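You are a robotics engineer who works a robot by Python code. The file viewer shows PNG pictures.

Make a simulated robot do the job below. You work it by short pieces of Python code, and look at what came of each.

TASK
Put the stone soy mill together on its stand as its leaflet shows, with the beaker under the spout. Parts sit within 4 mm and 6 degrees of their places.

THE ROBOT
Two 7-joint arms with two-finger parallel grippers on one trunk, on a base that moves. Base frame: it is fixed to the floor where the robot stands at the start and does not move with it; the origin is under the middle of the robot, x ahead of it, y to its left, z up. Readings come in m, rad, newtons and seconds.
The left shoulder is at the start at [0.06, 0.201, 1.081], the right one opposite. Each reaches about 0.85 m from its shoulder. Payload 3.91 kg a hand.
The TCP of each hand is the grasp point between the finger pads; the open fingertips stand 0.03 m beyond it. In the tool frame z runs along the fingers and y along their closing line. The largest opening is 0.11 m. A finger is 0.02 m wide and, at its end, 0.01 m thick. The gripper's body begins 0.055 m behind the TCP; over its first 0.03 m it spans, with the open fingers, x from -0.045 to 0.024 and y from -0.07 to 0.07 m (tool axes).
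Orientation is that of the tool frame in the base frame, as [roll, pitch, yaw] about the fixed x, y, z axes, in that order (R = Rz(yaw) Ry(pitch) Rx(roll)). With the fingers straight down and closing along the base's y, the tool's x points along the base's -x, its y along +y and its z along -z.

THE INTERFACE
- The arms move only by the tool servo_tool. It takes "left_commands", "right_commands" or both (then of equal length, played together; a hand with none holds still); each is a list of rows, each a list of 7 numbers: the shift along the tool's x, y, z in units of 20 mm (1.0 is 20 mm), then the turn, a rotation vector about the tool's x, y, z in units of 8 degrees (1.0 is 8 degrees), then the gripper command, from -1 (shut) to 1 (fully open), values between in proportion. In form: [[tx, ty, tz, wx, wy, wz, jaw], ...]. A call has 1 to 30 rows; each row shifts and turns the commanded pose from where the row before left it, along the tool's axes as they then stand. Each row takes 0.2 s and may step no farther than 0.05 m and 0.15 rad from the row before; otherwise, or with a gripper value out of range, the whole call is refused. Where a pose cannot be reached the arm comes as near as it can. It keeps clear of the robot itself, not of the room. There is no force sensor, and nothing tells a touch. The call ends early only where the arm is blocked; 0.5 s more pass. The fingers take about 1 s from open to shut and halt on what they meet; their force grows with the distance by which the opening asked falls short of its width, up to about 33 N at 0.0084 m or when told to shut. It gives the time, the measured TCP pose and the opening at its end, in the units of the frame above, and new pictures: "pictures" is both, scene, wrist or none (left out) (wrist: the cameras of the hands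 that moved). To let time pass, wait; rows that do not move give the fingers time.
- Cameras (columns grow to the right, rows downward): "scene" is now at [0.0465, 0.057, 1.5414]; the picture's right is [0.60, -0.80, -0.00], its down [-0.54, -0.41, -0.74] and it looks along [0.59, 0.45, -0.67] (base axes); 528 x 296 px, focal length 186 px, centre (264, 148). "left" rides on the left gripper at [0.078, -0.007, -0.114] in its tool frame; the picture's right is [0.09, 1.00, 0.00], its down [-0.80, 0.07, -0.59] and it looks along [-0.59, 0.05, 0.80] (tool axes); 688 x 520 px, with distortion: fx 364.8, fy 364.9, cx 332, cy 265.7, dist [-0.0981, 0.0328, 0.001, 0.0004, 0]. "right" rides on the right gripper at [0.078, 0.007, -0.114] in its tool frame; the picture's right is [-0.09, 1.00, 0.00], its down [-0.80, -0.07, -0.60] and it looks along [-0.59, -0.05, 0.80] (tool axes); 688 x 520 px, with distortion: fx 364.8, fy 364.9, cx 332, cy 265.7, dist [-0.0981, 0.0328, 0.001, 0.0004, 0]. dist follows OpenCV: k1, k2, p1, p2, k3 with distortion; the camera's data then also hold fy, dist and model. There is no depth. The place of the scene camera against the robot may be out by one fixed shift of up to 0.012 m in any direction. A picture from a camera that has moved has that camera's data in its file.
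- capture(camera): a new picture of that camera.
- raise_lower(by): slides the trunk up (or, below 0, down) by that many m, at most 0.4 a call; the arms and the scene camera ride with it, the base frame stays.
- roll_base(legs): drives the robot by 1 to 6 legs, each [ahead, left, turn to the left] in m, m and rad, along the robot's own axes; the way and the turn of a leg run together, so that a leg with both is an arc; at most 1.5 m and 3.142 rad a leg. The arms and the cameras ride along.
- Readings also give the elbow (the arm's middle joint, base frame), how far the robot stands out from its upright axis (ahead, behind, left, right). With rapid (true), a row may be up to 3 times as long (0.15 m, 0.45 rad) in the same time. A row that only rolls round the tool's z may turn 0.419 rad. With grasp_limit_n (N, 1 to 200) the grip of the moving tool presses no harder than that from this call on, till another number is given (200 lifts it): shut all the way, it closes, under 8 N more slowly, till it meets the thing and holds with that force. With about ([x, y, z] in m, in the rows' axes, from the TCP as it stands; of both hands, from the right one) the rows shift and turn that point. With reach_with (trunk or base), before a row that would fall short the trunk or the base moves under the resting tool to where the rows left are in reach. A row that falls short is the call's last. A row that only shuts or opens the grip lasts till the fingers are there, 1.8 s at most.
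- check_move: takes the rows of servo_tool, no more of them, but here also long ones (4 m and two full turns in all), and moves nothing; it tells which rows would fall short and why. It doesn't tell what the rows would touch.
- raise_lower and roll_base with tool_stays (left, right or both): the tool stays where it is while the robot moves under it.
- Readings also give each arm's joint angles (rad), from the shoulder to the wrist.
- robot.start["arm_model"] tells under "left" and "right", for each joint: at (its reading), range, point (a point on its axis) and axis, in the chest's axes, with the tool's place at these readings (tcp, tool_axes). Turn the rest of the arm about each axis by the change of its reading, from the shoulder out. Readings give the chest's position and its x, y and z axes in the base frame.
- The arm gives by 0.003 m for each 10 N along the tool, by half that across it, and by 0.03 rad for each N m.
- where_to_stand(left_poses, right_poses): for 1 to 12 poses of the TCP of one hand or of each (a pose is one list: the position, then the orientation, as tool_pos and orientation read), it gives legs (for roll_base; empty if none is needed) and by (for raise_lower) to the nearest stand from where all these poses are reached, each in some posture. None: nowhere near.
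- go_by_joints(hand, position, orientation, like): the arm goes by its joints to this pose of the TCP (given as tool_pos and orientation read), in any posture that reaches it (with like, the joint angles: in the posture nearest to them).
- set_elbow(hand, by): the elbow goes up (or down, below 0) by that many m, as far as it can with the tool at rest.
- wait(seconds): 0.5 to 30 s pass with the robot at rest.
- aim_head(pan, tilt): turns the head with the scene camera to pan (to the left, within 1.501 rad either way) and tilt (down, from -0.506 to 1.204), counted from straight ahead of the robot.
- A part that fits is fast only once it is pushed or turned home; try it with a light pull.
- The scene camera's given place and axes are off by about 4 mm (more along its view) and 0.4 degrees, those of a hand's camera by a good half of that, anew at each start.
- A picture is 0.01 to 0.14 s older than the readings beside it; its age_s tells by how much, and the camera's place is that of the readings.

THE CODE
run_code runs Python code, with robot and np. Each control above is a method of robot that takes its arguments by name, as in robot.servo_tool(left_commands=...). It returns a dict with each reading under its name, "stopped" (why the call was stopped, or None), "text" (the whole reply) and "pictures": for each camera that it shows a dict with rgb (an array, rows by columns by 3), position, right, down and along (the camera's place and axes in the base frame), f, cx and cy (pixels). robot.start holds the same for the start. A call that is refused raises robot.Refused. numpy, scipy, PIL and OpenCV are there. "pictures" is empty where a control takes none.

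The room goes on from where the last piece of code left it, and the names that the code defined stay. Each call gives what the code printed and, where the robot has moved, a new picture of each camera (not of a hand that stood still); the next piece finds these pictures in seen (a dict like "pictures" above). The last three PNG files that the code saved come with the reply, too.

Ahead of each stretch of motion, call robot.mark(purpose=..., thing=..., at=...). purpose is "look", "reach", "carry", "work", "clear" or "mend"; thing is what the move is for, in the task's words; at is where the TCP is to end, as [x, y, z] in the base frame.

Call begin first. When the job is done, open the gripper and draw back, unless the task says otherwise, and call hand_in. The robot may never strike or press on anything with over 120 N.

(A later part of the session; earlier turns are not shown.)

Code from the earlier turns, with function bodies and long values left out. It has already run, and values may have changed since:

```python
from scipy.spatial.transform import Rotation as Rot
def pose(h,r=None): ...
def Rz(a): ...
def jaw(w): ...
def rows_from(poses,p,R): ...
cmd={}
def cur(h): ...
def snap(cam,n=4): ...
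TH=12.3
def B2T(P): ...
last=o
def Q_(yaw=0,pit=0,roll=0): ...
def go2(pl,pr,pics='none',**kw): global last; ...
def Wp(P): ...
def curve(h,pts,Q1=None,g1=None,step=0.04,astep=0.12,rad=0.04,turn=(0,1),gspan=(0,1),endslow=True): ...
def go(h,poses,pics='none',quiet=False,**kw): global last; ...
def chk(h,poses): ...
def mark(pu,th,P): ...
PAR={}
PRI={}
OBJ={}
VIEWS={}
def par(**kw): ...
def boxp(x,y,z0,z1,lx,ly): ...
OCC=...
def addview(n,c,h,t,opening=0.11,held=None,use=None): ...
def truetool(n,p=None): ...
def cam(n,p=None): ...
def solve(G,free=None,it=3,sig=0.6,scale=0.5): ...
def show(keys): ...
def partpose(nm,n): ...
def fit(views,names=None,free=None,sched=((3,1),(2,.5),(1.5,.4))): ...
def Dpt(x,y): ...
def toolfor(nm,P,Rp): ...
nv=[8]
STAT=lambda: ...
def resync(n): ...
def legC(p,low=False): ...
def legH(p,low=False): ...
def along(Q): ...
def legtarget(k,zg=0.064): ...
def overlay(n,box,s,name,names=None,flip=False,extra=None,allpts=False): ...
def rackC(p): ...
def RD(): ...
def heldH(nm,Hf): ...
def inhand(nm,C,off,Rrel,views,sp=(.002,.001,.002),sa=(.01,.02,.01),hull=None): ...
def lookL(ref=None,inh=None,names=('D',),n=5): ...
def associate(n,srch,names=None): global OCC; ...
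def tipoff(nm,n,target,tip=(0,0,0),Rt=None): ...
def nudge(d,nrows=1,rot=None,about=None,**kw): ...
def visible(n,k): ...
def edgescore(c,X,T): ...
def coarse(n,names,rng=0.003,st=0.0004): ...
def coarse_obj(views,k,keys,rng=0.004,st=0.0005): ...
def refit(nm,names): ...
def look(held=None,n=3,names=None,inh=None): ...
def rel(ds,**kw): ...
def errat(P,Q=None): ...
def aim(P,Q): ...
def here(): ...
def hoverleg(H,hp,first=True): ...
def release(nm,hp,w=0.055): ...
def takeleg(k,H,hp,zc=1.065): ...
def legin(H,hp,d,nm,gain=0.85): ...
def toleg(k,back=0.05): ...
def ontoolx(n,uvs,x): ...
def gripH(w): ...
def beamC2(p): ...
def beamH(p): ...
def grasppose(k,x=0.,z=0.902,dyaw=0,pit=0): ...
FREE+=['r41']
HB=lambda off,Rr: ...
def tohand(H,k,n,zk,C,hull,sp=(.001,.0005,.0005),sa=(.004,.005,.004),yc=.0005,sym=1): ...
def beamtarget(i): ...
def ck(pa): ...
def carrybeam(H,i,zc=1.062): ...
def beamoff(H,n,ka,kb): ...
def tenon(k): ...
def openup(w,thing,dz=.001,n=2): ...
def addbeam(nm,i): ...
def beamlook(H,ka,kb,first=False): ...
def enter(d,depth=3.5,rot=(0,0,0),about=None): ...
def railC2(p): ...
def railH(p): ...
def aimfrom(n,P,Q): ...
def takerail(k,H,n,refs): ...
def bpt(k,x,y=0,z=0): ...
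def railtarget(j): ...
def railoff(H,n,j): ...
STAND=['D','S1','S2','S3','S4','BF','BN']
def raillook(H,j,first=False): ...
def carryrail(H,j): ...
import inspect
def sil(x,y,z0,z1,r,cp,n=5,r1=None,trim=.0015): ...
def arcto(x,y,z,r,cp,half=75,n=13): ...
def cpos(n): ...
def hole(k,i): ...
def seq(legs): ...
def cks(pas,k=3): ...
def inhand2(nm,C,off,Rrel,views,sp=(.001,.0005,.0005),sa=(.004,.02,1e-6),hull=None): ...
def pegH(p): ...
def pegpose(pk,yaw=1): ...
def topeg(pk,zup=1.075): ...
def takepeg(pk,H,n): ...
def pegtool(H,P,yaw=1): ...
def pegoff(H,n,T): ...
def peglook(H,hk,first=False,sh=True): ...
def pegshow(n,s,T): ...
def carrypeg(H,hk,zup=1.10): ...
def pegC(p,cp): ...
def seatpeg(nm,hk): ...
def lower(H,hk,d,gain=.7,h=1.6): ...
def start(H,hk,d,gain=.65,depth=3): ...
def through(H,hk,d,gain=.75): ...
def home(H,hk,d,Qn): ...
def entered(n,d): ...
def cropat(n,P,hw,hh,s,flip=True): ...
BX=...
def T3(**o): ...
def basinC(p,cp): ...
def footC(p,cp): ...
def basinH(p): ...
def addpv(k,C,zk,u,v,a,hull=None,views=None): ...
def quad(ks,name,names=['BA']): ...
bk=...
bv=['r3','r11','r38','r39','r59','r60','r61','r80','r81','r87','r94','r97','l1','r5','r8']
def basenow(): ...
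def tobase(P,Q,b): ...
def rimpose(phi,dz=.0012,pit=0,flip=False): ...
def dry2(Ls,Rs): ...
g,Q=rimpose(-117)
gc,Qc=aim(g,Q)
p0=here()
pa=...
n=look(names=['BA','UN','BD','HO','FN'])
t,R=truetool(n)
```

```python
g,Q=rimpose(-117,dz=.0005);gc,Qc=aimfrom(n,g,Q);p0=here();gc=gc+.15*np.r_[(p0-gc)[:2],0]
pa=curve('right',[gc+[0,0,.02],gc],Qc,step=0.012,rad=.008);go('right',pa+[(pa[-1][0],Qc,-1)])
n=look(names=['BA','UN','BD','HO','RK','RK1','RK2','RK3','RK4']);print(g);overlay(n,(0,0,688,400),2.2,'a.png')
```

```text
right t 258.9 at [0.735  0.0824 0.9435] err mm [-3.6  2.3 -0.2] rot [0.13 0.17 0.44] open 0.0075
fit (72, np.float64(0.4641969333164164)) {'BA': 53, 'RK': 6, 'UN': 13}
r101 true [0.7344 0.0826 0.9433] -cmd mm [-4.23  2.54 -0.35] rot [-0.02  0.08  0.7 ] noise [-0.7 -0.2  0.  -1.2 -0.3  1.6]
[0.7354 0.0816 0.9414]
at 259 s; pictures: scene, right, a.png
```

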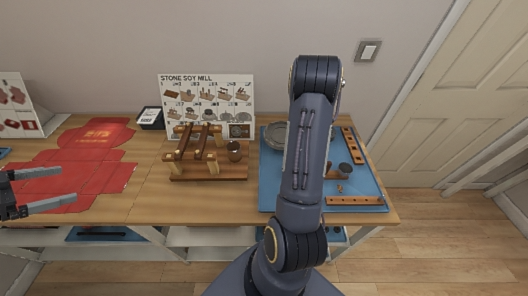

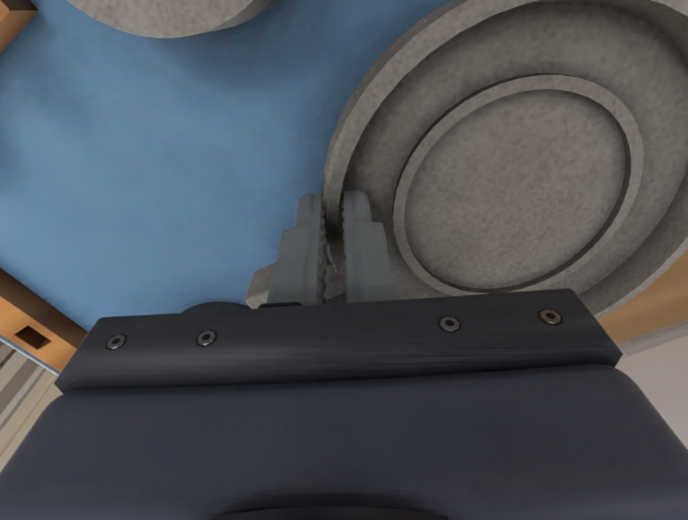

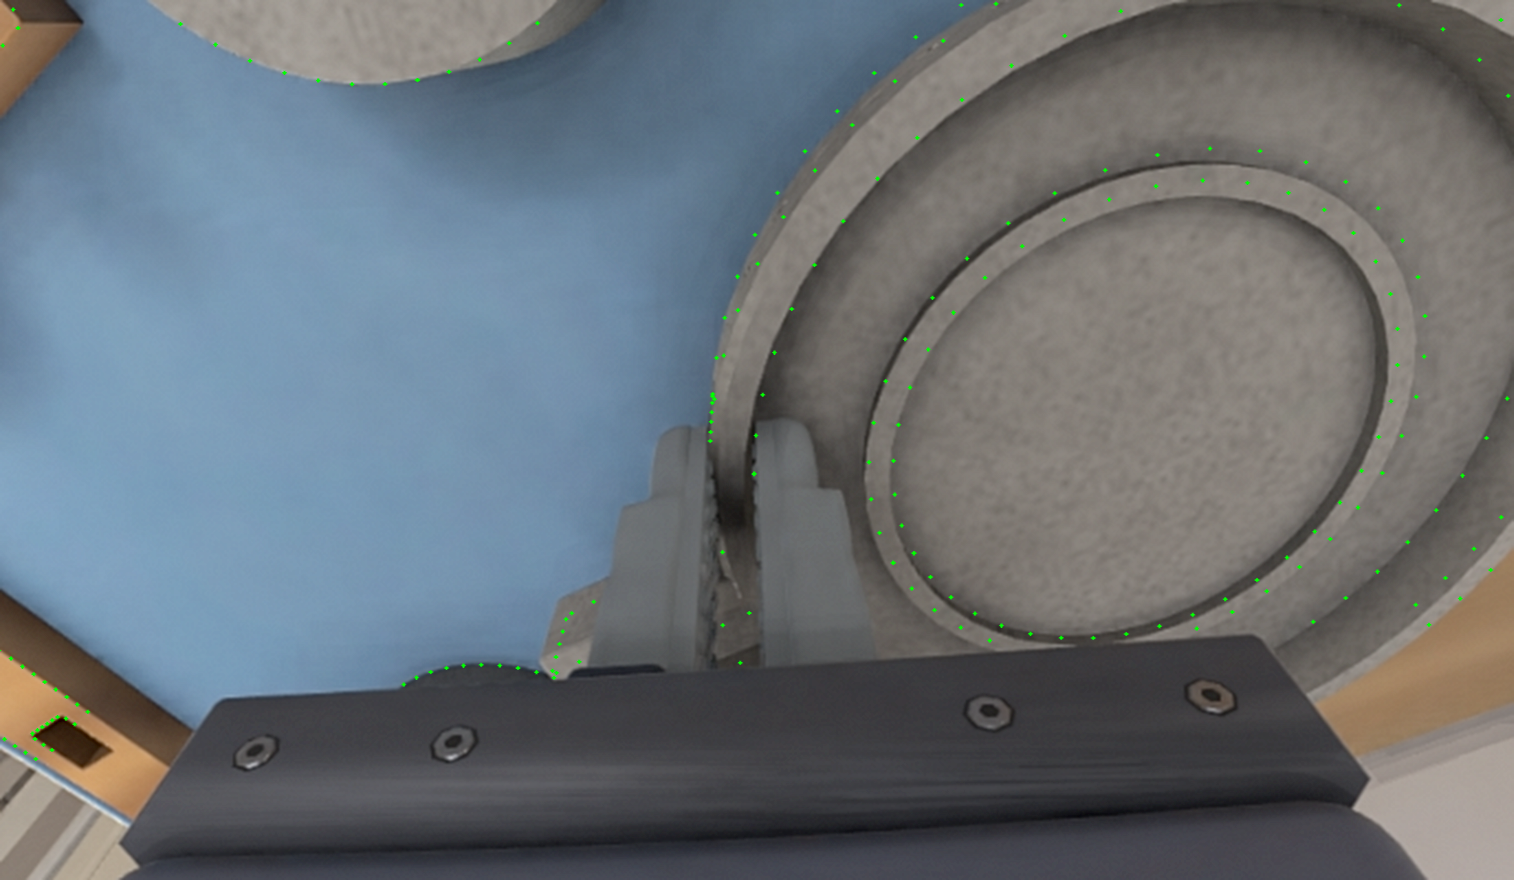

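```python
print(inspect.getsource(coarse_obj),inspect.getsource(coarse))
OBJ['BA']['t'][1]=last['clock']-1.2
REF=['UN','BD','HO','RK','RK1','RK2','RK3','RK4']
refit(n,REF);t,R=truetool(n);print(B2T(t),(B2T(t-cur('right')[0])*1000))
bC=lambda p,c:basinC(p,c)+footC(p,c)
M0=Rz(-2.0);piv=np.array([.7354,.0816,0]);C0=M0@(np.array([PAR['BAu'],PAR['BAv'],PAR['baz']])-piv)+piv
inhand2('K1',bC,R.T@(Wp(C0)-t),R.T@Rz(TH+np.degrees(PAR['BAa'])-2.0),[n],sp=(.004,.003,.003),sa=(.02,.02,.04),hull=basinH)
fit([n],['K1'],lambda x:x.startswith('K1'),((4,1.5),(3,1),(1.5,.4),(1.2,.3)));show([x for x in PAR if x.startswith('K1')])
s=lookL(n,'K1',['D','S1','S3','BN','BF','RL','RR'])
fit([n,s],['K1']+REF+STAND,lambda x:x.startswith(('K1',n+'_',s+'_')),((1.5,.4),(1.2,.3)));show([x for x in PAR if x.startswith('K1')])
def bpose(n,H='K1'):
    P,M=partpose(H,n);rv=np.degrees(Rot.from_matrix(M@Rz(90)).as_rotvec());kb=np.array([P+M@[i*PAR['bkx'],j*PAR['bky'],-PAR['bkz']] for i in(-1,1) for j in(-1,1)])
    print('basin',P.round(4),'rot',rv.round(2),'key corners z',kb[:,2].round(4));return P,M
bpose(n);print(B2T(truetool(n)[0]))
overlay(n,(0,0,688,400),2.2,'a.png');overlay(s,*BX['l1'],'b.png',['K1'],flip=True)
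```

```text
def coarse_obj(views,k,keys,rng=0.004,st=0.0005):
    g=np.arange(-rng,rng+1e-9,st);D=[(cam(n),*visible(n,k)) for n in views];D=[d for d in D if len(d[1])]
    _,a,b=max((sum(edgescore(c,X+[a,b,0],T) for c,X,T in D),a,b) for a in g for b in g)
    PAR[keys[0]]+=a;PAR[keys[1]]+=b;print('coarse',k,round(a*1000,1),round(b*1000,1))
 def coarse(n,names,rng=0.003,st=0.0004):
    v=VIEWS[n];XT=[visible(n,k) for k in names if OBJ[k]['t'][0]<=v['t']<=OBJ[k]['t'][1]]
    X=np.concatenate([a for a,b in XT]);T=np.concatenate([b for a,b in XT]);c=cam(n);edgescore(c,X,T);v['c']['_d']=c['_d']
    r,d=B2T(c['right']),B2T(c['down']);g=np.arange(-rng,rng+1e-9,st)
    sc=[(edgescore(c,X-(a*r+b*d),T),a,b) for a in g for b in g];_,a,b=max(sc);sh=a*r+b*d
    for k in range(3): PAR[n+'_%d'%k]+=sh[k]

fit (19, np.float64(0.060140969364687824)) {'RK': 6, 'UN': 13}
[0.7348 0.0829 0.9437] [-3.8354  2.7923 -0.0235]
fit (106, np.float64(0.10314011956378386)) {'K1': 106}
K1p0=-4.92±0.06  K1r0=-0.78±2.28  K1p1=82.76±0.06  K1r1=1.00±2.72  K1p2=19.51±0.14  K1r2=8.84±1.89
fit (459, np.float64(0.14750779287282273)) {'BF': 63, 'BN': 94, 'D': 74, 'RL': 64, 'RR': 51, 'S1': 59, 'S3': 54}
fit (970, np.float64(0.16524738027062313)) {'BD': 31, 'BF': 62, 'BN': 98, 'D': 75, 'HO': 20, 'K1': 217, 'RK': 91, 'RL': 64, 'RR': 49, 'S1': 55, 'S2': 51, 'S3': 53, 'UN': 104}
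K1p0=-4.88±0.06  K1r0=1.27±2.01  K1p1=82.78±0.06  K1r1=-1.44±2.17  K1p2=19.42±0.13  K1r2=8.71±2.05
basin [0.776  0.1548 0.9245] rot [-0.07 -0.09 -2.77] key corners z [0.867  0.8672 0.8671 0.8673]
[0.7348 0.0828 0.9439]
at 259 s; pictures: a.png, b.png
```

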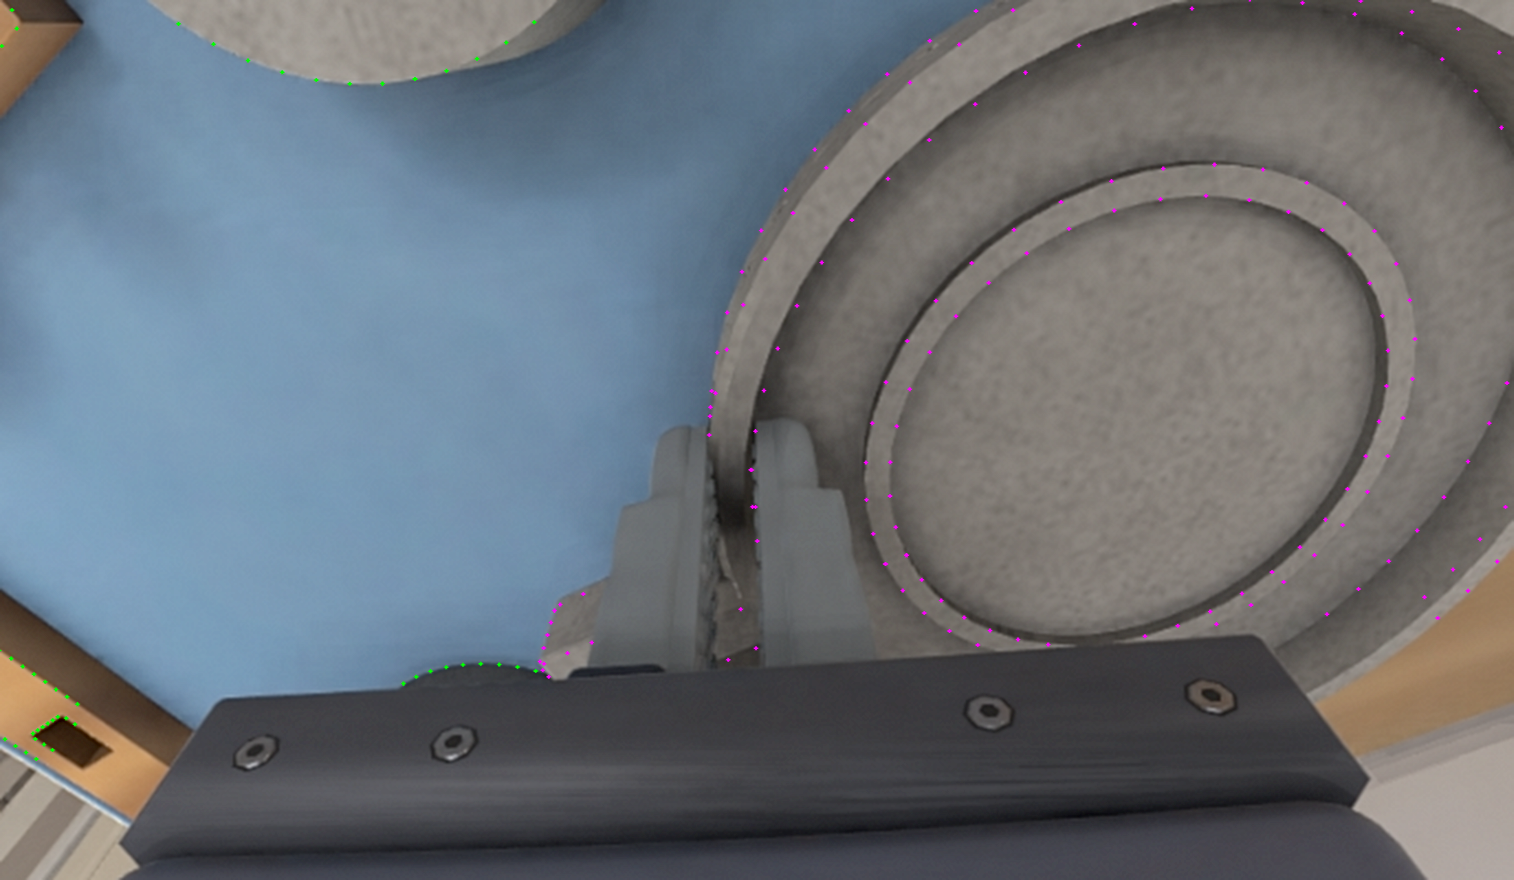

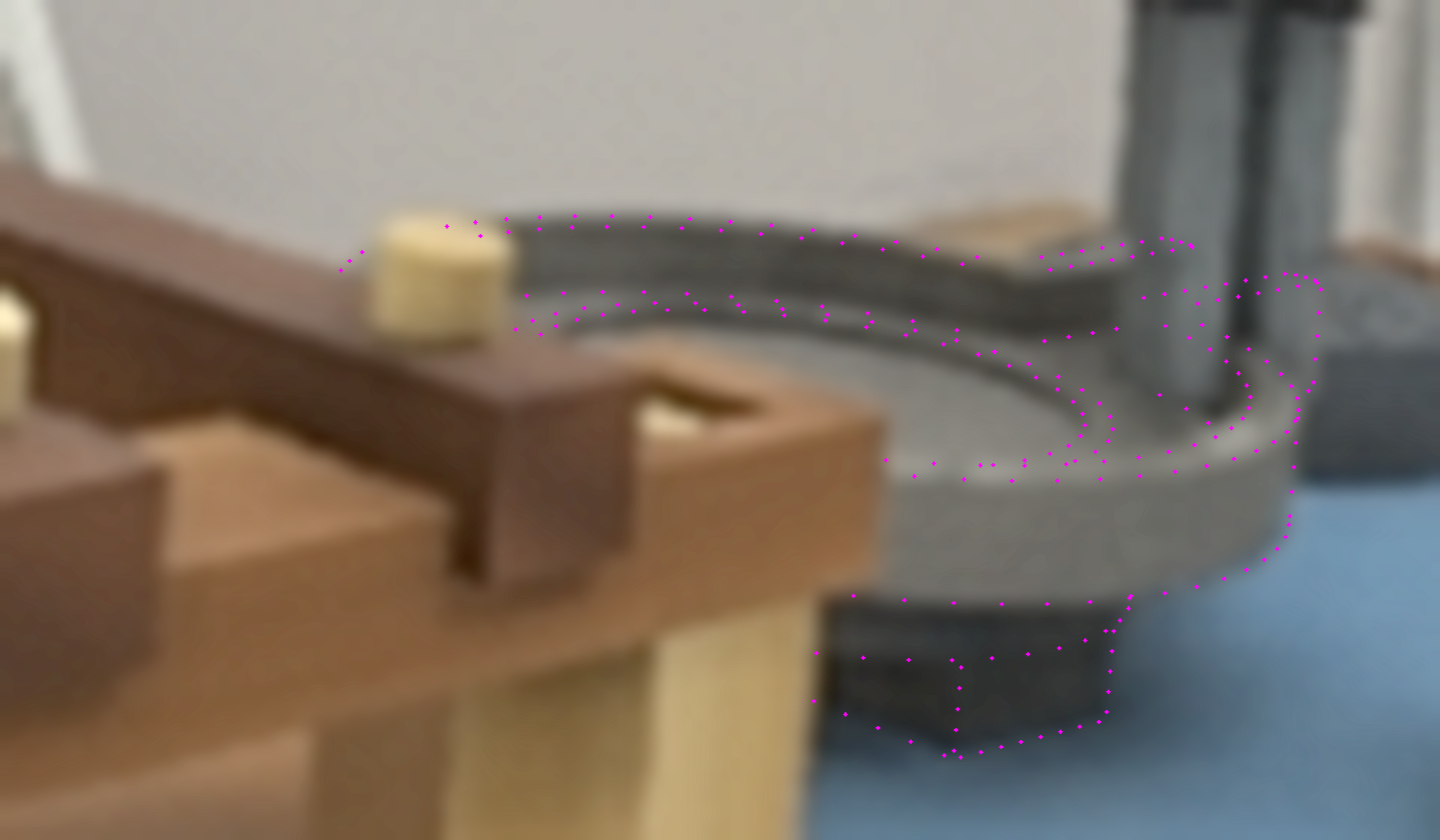

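```python
def blook(refs,H='K1',wide=False,left=True,pic=True):
    n=look(heldH(H,basinH(PAR)),names=refs,inh=H)
    for k in range(3): PRI[H+'p%d'%k]=(PAR[H+'p%d'%k],.003);PRI[H+'r%d'%k]=(PAR[H+'r%d'%k],.03)
    fit([n],[H],lambda x:x.startswith(H),(((8,3),(5,2)) if wide else ())+((3,1),(1.5,.4),(1.2,.3)))
    vs=[n]
    if left: s=lookL(n,H,['D','S1','S3','BN','BF','RL','RR']);vs.append(s)
    fit(vs,[H]+list(set(refs+STAND)),lambda x:x.startswith((H,)+tuple(v+'_' for v in vs)),((1.5,.4),(1.2,.3)));show([x for x in PAR if x.startswith(H)])
    bpose(n,H);overlay(n,(0,0,688,400),2.2,'a.png');return vs
print(PRI['K1p0'])
mark('carry','basin',[.6197,.4400,1.07])
rel([[0,0,2],[0,0,5],[0,0,8.5],[0,0,12]])
n,s=blook(REF,wide=True);overlay(s,*BX['l1'],'b.png',['K1'],flip=True)
```

```text
(-0.004890090302118541, 0.004)
right t 260.3 at [0.7367 0.0819 0.9518] err mm [-2.   1.9 -3.9] rot [-0.65  0.18  0.67] open 0.008
fit (36, np.float64(0.08487336326932562)) {'BD': 9, 'RK': 14, 'UN': 13}
r102 true [0.7358 0.0818 0.9515] -cmd mm [-2.85  1.72 -4.23] rot [-0.67  0.06  0.52] noise [-0.1  0.5 -0.8  1.9 -0.1 -0.8]
fit (82, np.float64(0.30770633152243304)) {'K1': 82}
fit (466, np.float64(0.1597868309609548)) {'BF': 63, 'BN': 95, 'D': 76, 'RL': 66, 'RR': 53, 'S1': 58, 'S3': 55}
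fit (956, np.float64(0.17888200530822307)) {'BD': 33, 'BF': 62, 'BN': 98, 'D': 76, 'HO': 18, 'K1': 190, 'RK': 103, 'RL': 65, 'RR': 51, 'S1': 55, 'S2': 48, 'S3': 52, 'UN': 105}
K1p0=-3.96±0.09  K1r0=4.97±2.36  K1p1=82.35±0.07  K1r1=-17.00±3.05  K1p2=21.02±0.17  K1r2=1.72±1.73
basin [0.7761 0.1535 0.9296] rot [-1.35 -0.82 -2.43] key corners z [0.8709 0.8726 0.8719 0.8736]
at 260 s; pictures: scene, right, a.png, b.png
```

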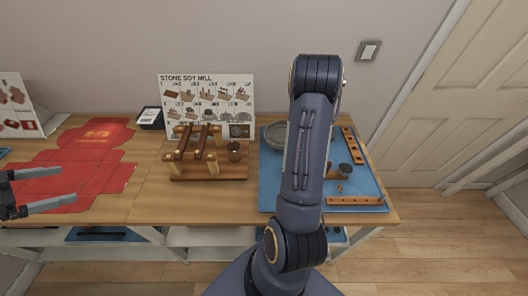

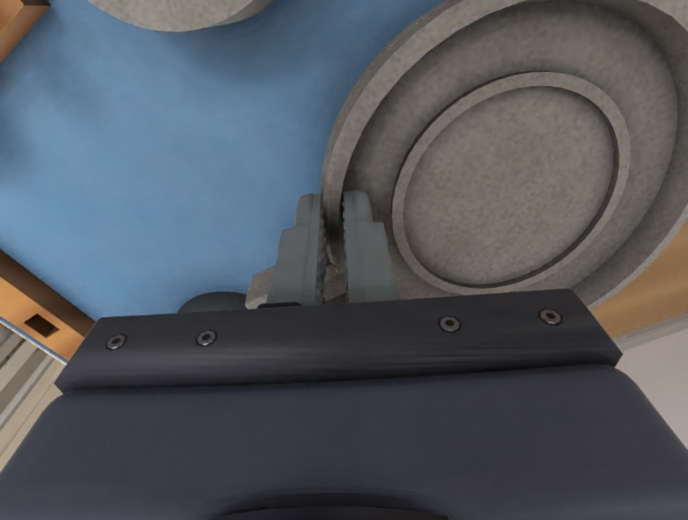

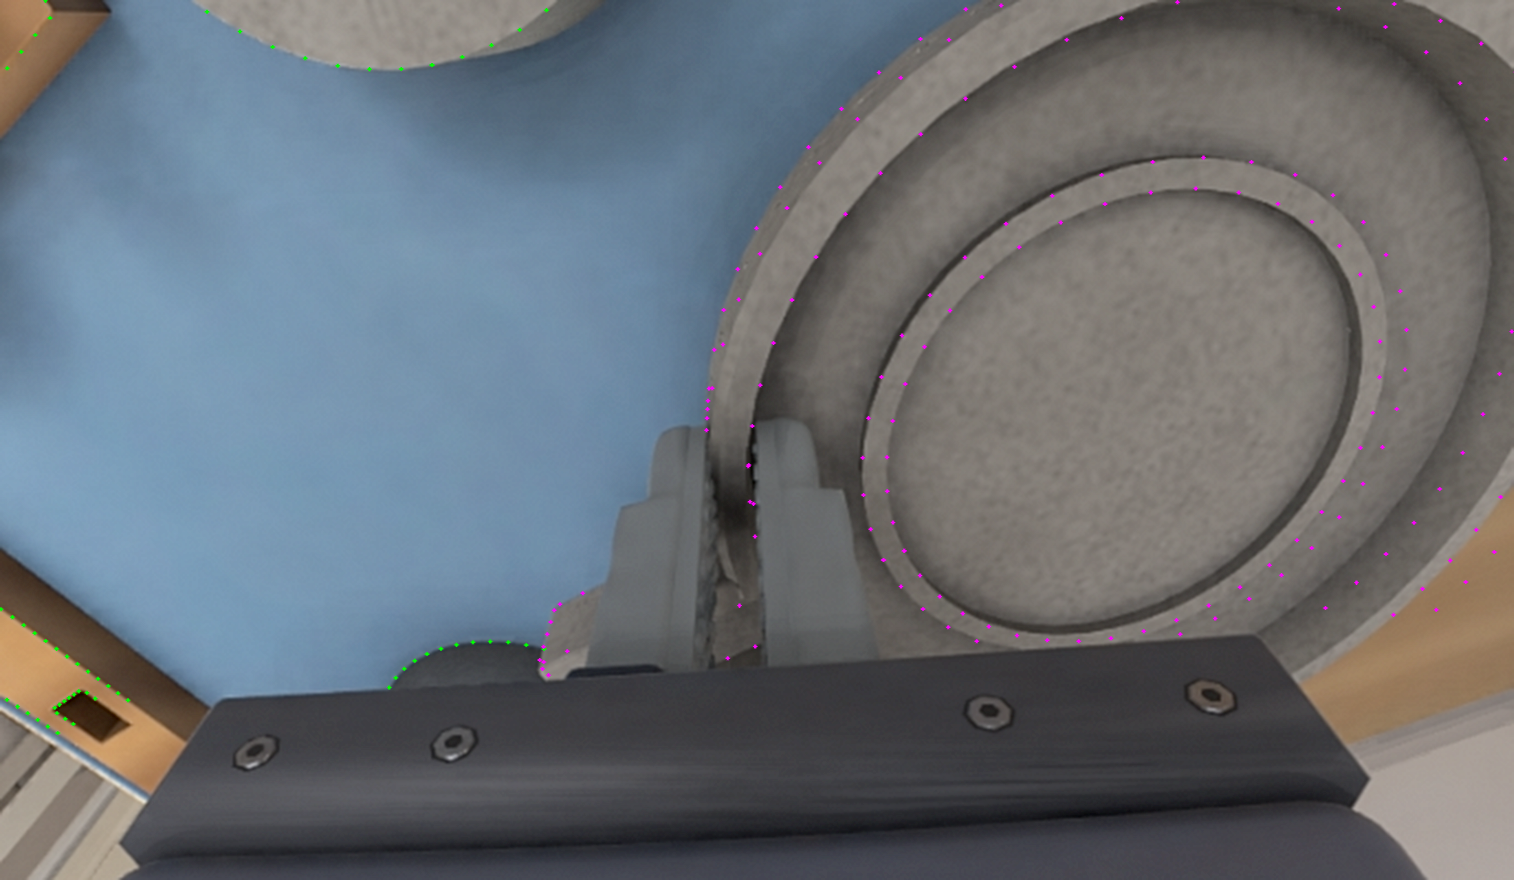

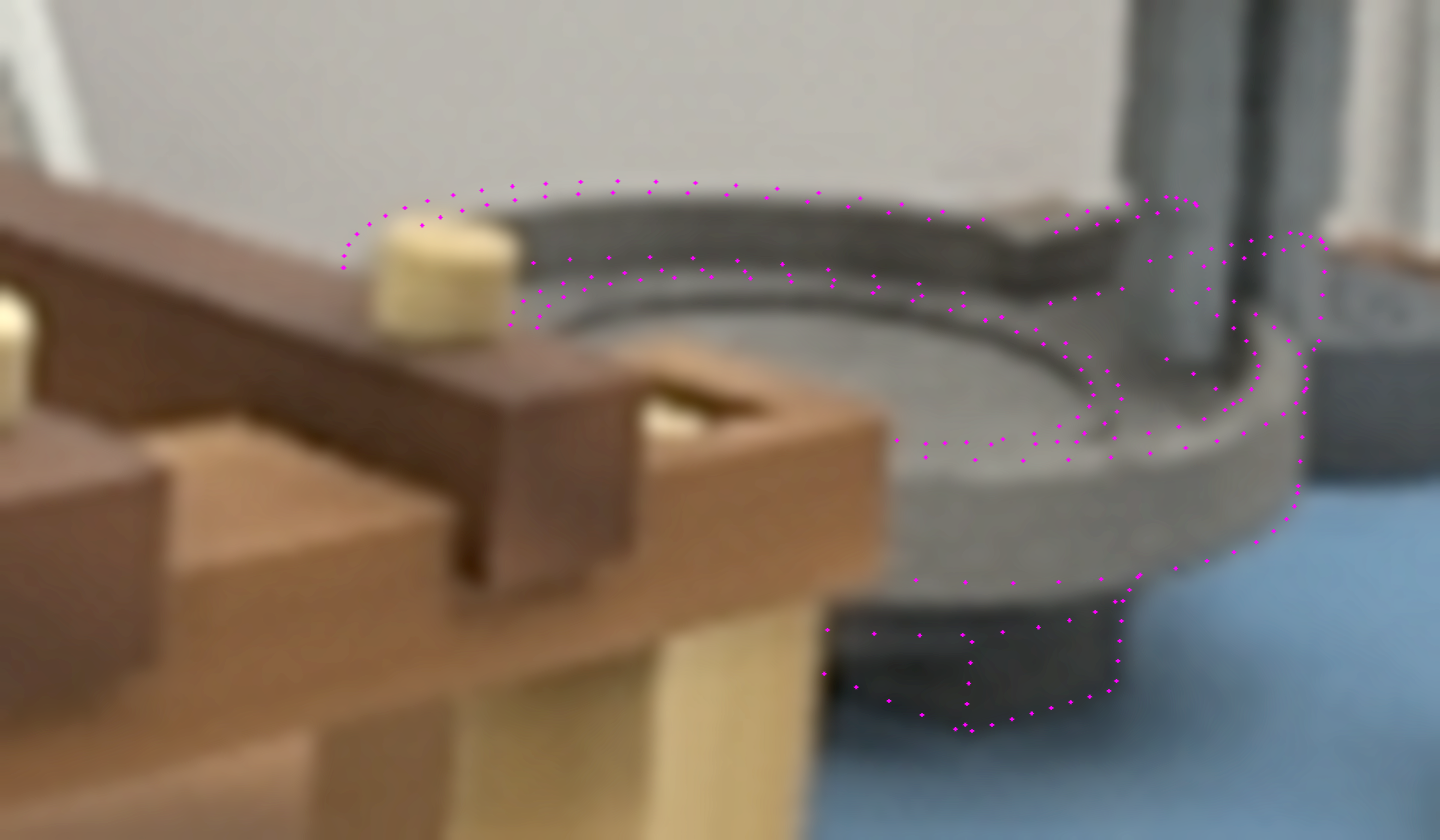

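```python
def reinit(H,o,M,sp=.003,sa=.03):
    only=OBJ[H]['only'];inhand2(H,bC,o,M,only,sp=(sp,)*3,sa=(sa,)*3,hull=basinH)
def tiltsearch(H,n,o,M,piv=np.array([0,0,.024]),rx=np.arange(-12,4,.5),ry=np.arange(-4,4.1,.5)):
    reinit(H,o,M);X,Tn=visible(n,H);t,R=truetool(n);Xl=(Wp(X)-t)@R;c=cam(n);best=[]
    for a in rx:
        for b in ry:
            for dz in(0,.0007,.0014):
                D=Rot.from_rotvec(np.radians([a,b,0])).as_matrix();best.append((edgescore(c,B2T(((Xl-piv)@D.T+piv+[0,0,dz])@R.T+t),Tn),a,b,dz))
    best.sort(reverse=True);print(best[:3]);_,a,b,dz=best[0];D=Rot.from_rotvec(np.radians([a,b,0])).as_matrix();reinit(H,D@(o-piv)+piv+[0,0,dz],D@M)
t,R=truetool('r101');oK=R.T@(Wp([.776,.1548,.9245])-t);MK=R.T@Rz(TH-92.77)
OBJ['K1']['only']=[n,s]
tiltsearch('K1',n,oK,MK,rx=np.arange(-10,10,.5))
fit([n,s],['K1']+REF+STAND,lambda x:x.startswith(('K1',n+'_',s+'_')),((2.5,.8),(1.5,.4),(1.2,.3)));bpose(n)
o,M=OBJ['K1']['rel'](PAR);print('in-hand turn',np.degrees(Rot.from_matrix(M@MK.T).as_rotvec()),(o-oK)*1000)
overlay(n,(0,0,688,400),2.2,'a.png');overlay(s,*BX['l1'],'b.png',['K1'],flip=True)
```

```text
[(np.float64(1851.747899387585), np.float64(3.0), np.float64(-0.5), 0.0007), (np.float64(1851.4625115100228), np.float64(3.0), np.float64(-1.0), 0.0007), (np.float64(1799.1224722543298), np.float64(2.5), np.float64(-0.5), 0.0014)]
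fit (1001, np.float64(0.16426506903792246)) {'BD': 33, 'BF': 63, 'BN': 98, 'D': 76, 'HO': 18, 'K1': 233, 'RK': 103, 'RL': 65, 'RR': 51, 'S1': 56, 'S2': 48, 'S3': 52, 'UN': 105}
basin [0.7768 0.1536 0.9264] rot [-3.97  0.55 -2.84] key corners z [0.8682 0.8673 0.8711 0.8702]
in-hand turn [ 3.2094 -0.8422  0.0019] [0.3228 0.1462 4.7318]
at 260 s; pictures: a.png, b.png
```

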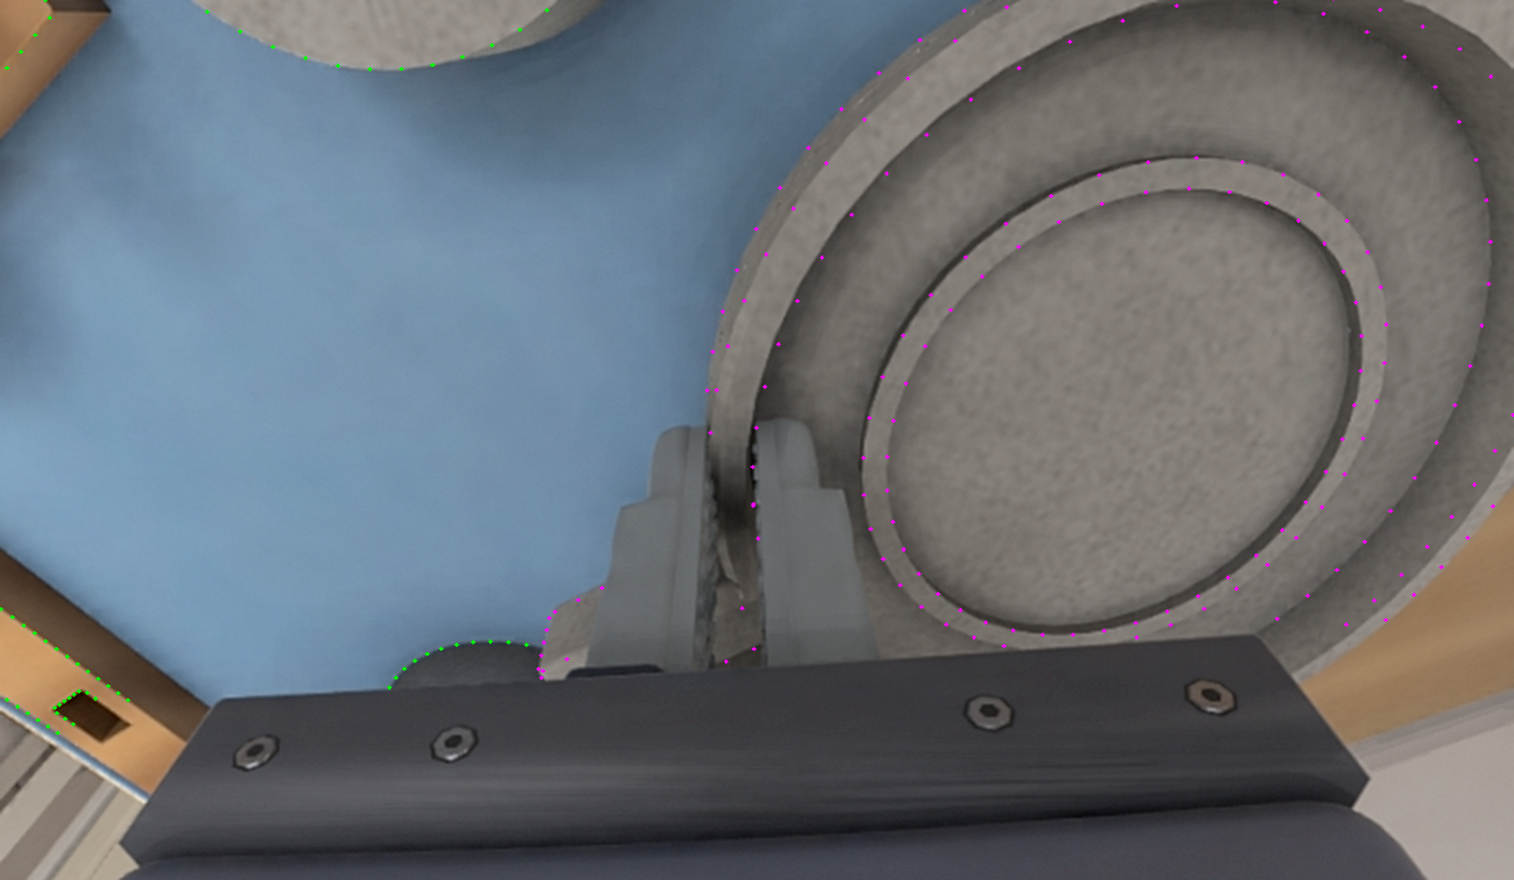

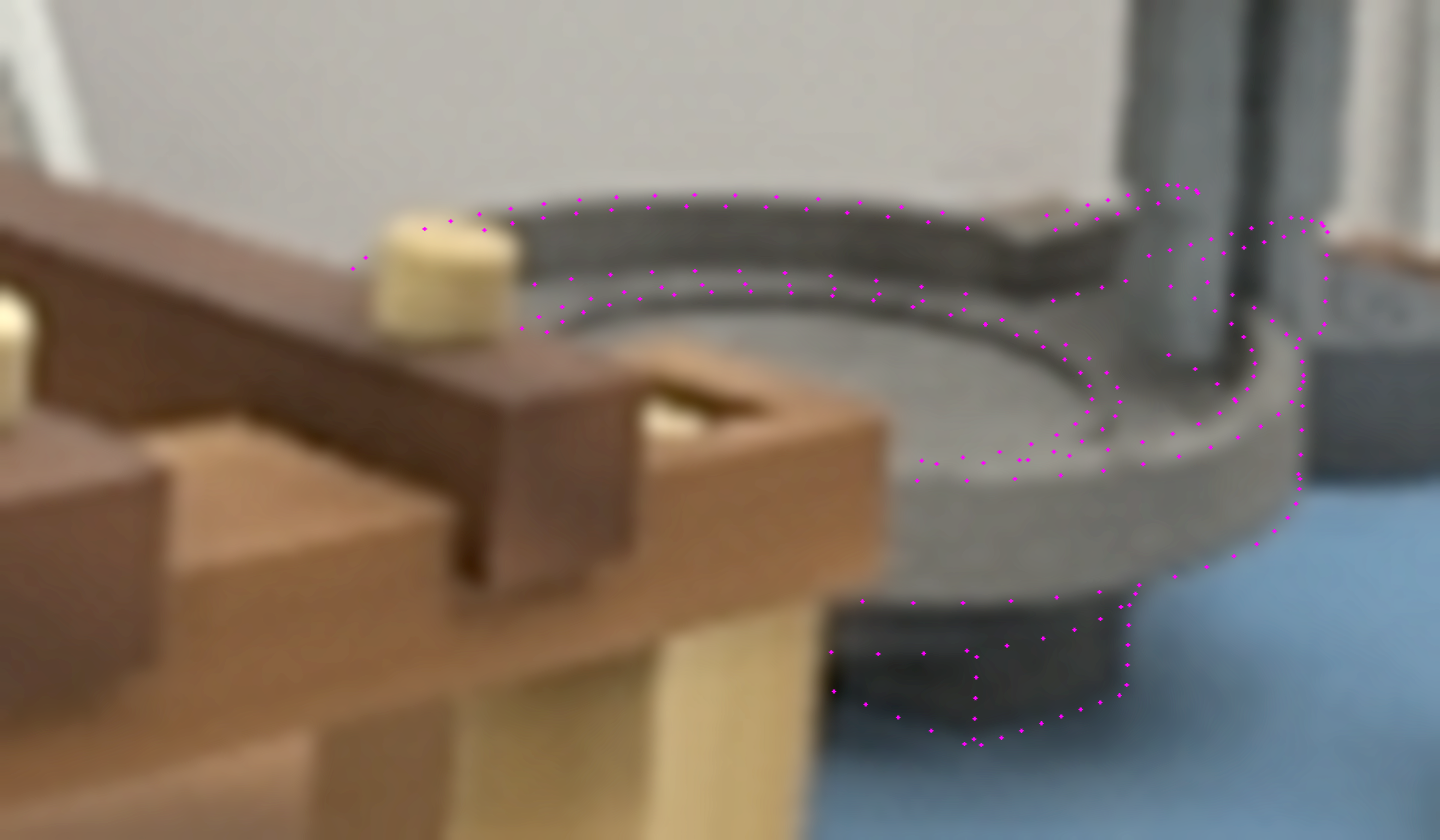

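```python
mark('mend','basin',here()-[0,0,.011])
rel([[0,0,-4],[0,0,-8],[0,0,-11]])
p,R=cur('right');go('right',[(p,R,jaw(.021))]*2)
par(B2z=(.9244,.0002))
addpv('B2',bC,'B2z',(.776,.002),(.1545,.002),-92.8,basinH,[last['clock']-.2,1e9])
n=look(names=REF);coarse_obj([n],'B2',['B2u','B2v']);fit([n],['B2']+REF,lambda k:k.startswith(('B2',n+'_')) and k!='B2z',((2,.8),(1.5,.4),(1.2,.3)));show(['B2u','B2v','B2a']);overlay(n,(0,0,688,400),2.2,'a.png')
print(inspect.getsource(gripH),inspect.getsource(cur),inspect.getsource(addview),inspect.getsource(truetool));print(B2T(np.array(last['left_elbow'])),B2T(np.array(last['right_elbow'])))
```

```text
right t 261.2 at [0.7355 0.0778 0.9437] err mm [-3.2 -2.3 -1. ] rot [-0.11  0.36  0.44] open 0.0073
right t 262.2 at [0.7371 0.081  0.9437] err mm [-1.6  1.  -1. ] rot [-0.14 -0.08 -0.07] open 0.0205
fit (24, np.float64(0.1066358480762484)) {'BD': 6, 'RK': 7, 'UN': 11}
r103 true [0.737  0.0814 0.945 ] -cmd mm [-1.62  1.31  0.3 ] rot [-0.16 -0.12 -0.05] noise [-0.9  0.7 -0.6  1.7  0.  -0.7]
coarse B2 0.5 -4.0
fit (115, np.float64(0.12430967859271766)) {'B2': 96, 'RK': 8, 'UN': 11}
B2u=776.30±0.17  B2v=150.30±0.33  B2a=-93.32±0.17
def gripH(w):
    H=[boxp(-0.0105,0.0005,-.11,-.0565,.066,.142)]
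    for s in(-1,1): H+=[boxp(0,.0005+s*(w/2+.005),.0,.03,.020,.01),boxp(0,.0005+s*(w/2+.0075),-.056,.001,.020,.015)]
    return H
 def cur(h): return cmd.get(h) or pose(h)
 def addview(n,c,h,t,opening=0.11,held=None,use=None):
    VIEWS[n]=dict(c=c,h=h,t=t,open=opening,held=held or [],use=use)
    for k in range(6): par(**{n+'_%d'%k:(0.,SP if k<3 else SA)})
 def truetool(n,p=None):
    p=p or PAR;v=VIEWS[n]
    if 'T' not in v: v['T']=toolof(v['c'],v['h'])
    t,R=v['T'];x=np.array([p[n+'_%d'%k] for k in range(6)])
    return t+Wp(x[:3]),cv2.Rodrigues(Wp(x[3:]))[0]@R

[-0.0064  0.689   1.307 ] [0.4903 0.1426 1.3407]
at 262 s; pictures: scene, right, a.png
```

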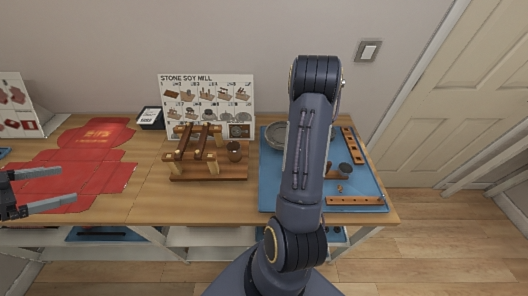

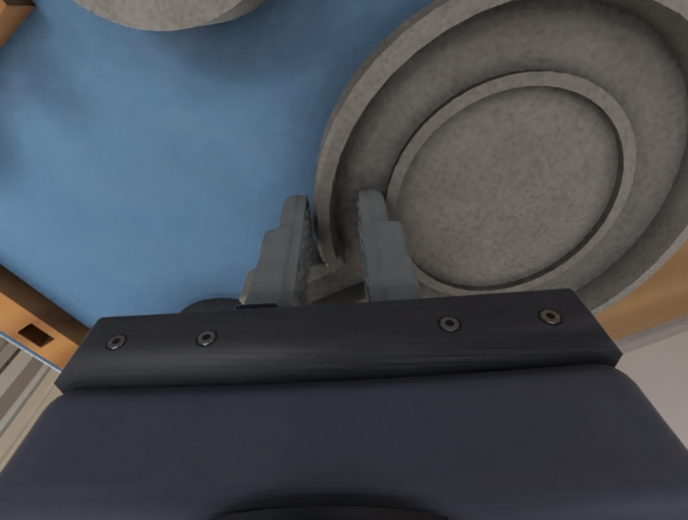

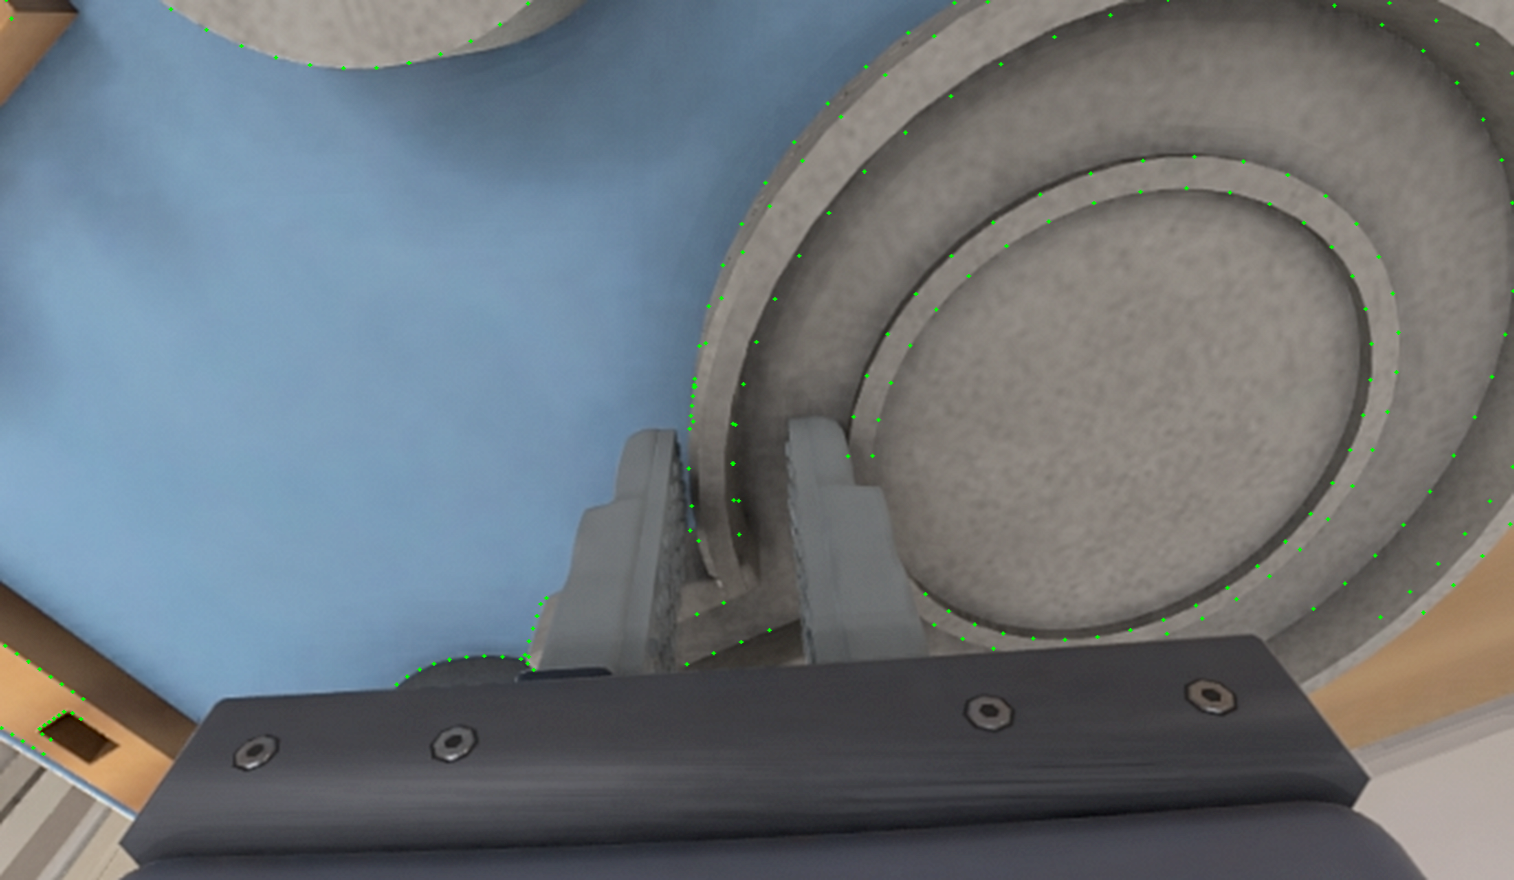

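```python
def rimgrip(side,pit,C=None,a=None,dz=.0006,sh=0.):
    """side +1 right (beside the spout), -1 left"""
    C=np.array([PAR['B2u'],PAR['B2v'],PAR['B2z']]) if C is None else np.array(C);a=np.degrees(PAR['B2a']) if a is None else a
    yaw=a+22.8+90;Q=Q_(yaw,pit);s_=np.sin(np.radians(pit));tn=np.tan(np.radians(pit))
    P=C+Rz(yaw)@[.0065*tn+sh,-side*.0833,-PAR['baf']+dz+.01*s_]
    return P-B2T(Q@[0,.0005*side,.03]),Q
CT=np.array([.6578,.5143,1.0109+PAR['bpz']]);AT=-89.0
up=np.array([0,0,.17]);tz=np.array([0,0,-.05])
for hd in(6,12,18):
  for pl,pr in((30,20),(35,20),(40,15)):
    b=(.077,.257,hd);gr,Qr=rimgrip(1,pr);gl,Ql=rimgrip(-1,pl);tr,Tr=rimgrip(1,pr,CT,AT);tl,Tl=rimgrip(-1,pl,CT,AT);h=np.array([0,0,.035])
    Ls=[cur('left')]+[tobase(p+tz,q,b) for p,q in((gl+up,Ql),(gl,Ql),(gl+up,Ql),((gl+up+tl+h)/2,Ql),(tl+h,Tl),(tl,Tl))]
    Rs=[tobase(p+tz,q,b) for p,q in((gr+up,Qr),(gr+up,Qr),(gr,Qr),(gr+up,Qr),((gr+up+tr+h)/2,Qr),(tr+h,Tr),(tr,Tr))]
    print(hd,pl,pr,dry2(Ls,Rs)[:200])
```

```text
6 30 20 every row is in reach
6 35 20 every row is in reach
6 40 15 every row is in reach
12 30 20 every row is in reach
12 35 20 every row is in reach
12 40 15 every row is in reach
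18 30 20 every row is in reach
18 35 20 every row is in reach
18 40 15 every row is in reach
at 262 s; pictures: scene
```

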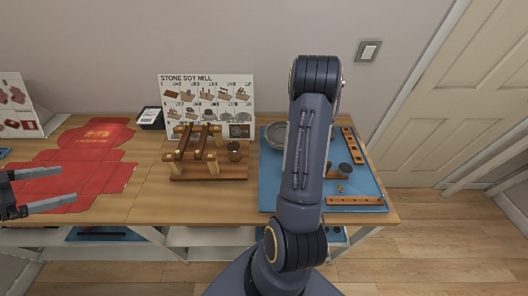

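```python
gr,Qr=rimgrip(1,20);gl,Ql=rimgrip(-1,33)
mark('mend','basin',here()+[0,0,.05])
last=robot.raise_lower(by=.05);print(last['stopped'],B2T(np.array(last['right_tool_pos'])),last['trunk travel left (down, up)'])
if last['right_tool_pos'][2]<.985: raise Exception('low')
last=robot.roll_base(legs=[[0,0,float(np.radians(12-48.6))]],tool_stays='right');cmd.clear()
print(last['text'][:200],basenow(),B2T(np.array(last['right_tool_pos'])),B2T(np.array(last['left_tool_pos'])),last['left_joint angles'],last['right_joint angles'])
```

```text
None [0.7369 0.0807 0.9937] [-0.575, 0.015]
clock: 269.2
left_tool_pos: [0.4964, 0.5942, 1.1808]
left_orientation: [3.136, 0.975, 2.02]
left_opening: 0.1099
left_joint angles: [0.284, 0.677, 0.475, 1.244, 0.353, 1.218, -1.585]
left_elbow: [0.11 (np.float64(0.08112522998677645), np.float64(0.25988333355487153), np.float64(12.337185190625398)) [0.7375 0.0834 0.9944] [0.6116 0.4748 1.1808] [0.284, 0.677, 0.475, 1.244, 0.353, 1.218, -1.585] [-0.03, 0.892, -0.358, 1.086, -0.077, 1.124, 0.527]
at 269 s; pictures: scene, right, left
```

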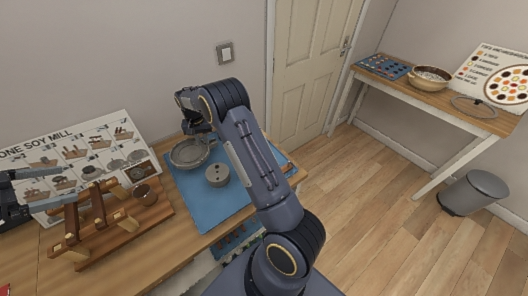

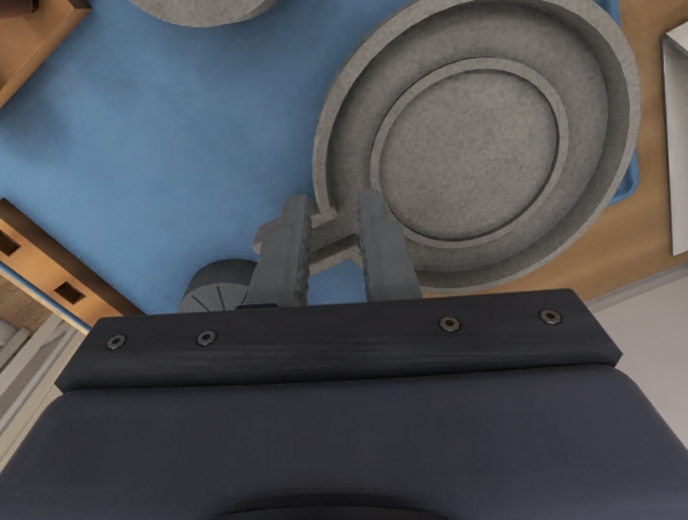

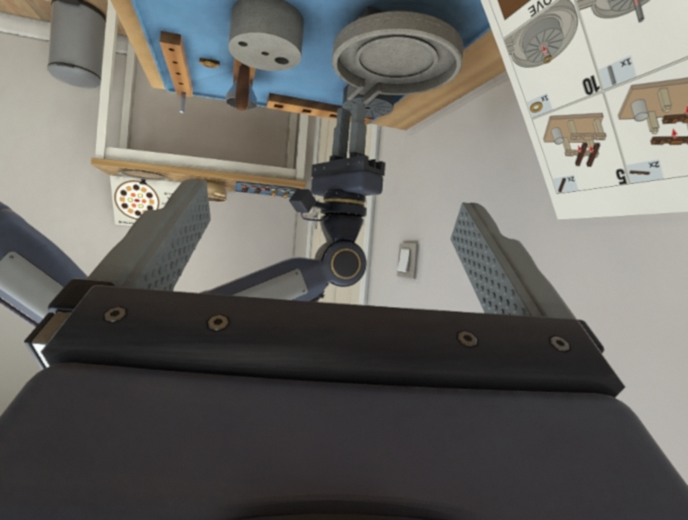

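```python
def lookl(names,held=None,inh=None,ref=None,n=3,rng=.005):
    nm='t%d'%nv[0]
    while nm in VIEWS: nm+='x'
    addview(nm,snap('left',n),'left',last['clock'],last['left_opening'],held);VIEWS[nm]['cmd']=cur('left')
    t,R=pose('right')
    for H in gripH(last['right_opening'])+[boxp(0.0,0,-.22,-.085,.09,.15),boxp(.085,.007,-.14,-.085,.05,.05)]: OCC.append((B2T(H@R.T+t),[last['clock']-.01,last['clock']+.01,nm]))
    if ref: VIEWS[nm]['ref']=ref
    if inh: OBJ[inh]['only'].append(nm)
    coarse(nm,names,rng,.0005);fit([nm],names,lambda k:k.startswith(nm+'_'),((2.5,1),(1.5,.4),(1.5,.4)))
    t,R=truetool(nm);q,Q=cur('left')
    print(nm,'true',B2T(t),'-cmd mm',(B2T(t-q)*1000).round(2),'rot',np.degrees(B2T(Rot.from_matrix(R@Q.T).as_rotvec())).round(2),'noise',np.round([PAR[nm+'_%d'%k]*1000 for k in range(6)],1))
    return nm
cmd['right']=pose('right');cmd['left']=pose('left')
n=look(names=REF+['B2']);m=lookl(REF+['B2','PR','FN'])
overlay(n,(0,0,688,400),2,'a.png');overlay(m,(140,0,500,300),4,'b.png',flip=True)
```

```text
fit (257, np.float64(0.11082860302933711)) {'B2': 168, 'BD': 24, 'HO': 9, 'RK': 43, 'UN': 13}
r104 true [0.7374 0.0844 0.9948] -cmd mm [-0.08  1.01  0.36] rot [-0.1   0.08  0.04] noise [-0.1 -0.3  0.6 -1.7 -1.2  1.5]
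fit (603, np.float64(0.2131657647455638)) {'B2': 254, 'BD': 42, 'FN': 42, 'HO': 34, 'PR': 39, 'RK': 82, 'UN': 110}
t104 true [0.6106 0.4766 1.1801] -cmd mm [-1.02  1.82 -0.73] rot [-0.01  0.08 -0.14] noise [-0.6  0.4 -0.3 -0.9  0.7  1.4]
at 269 s; pictures: a.png, b.png
```

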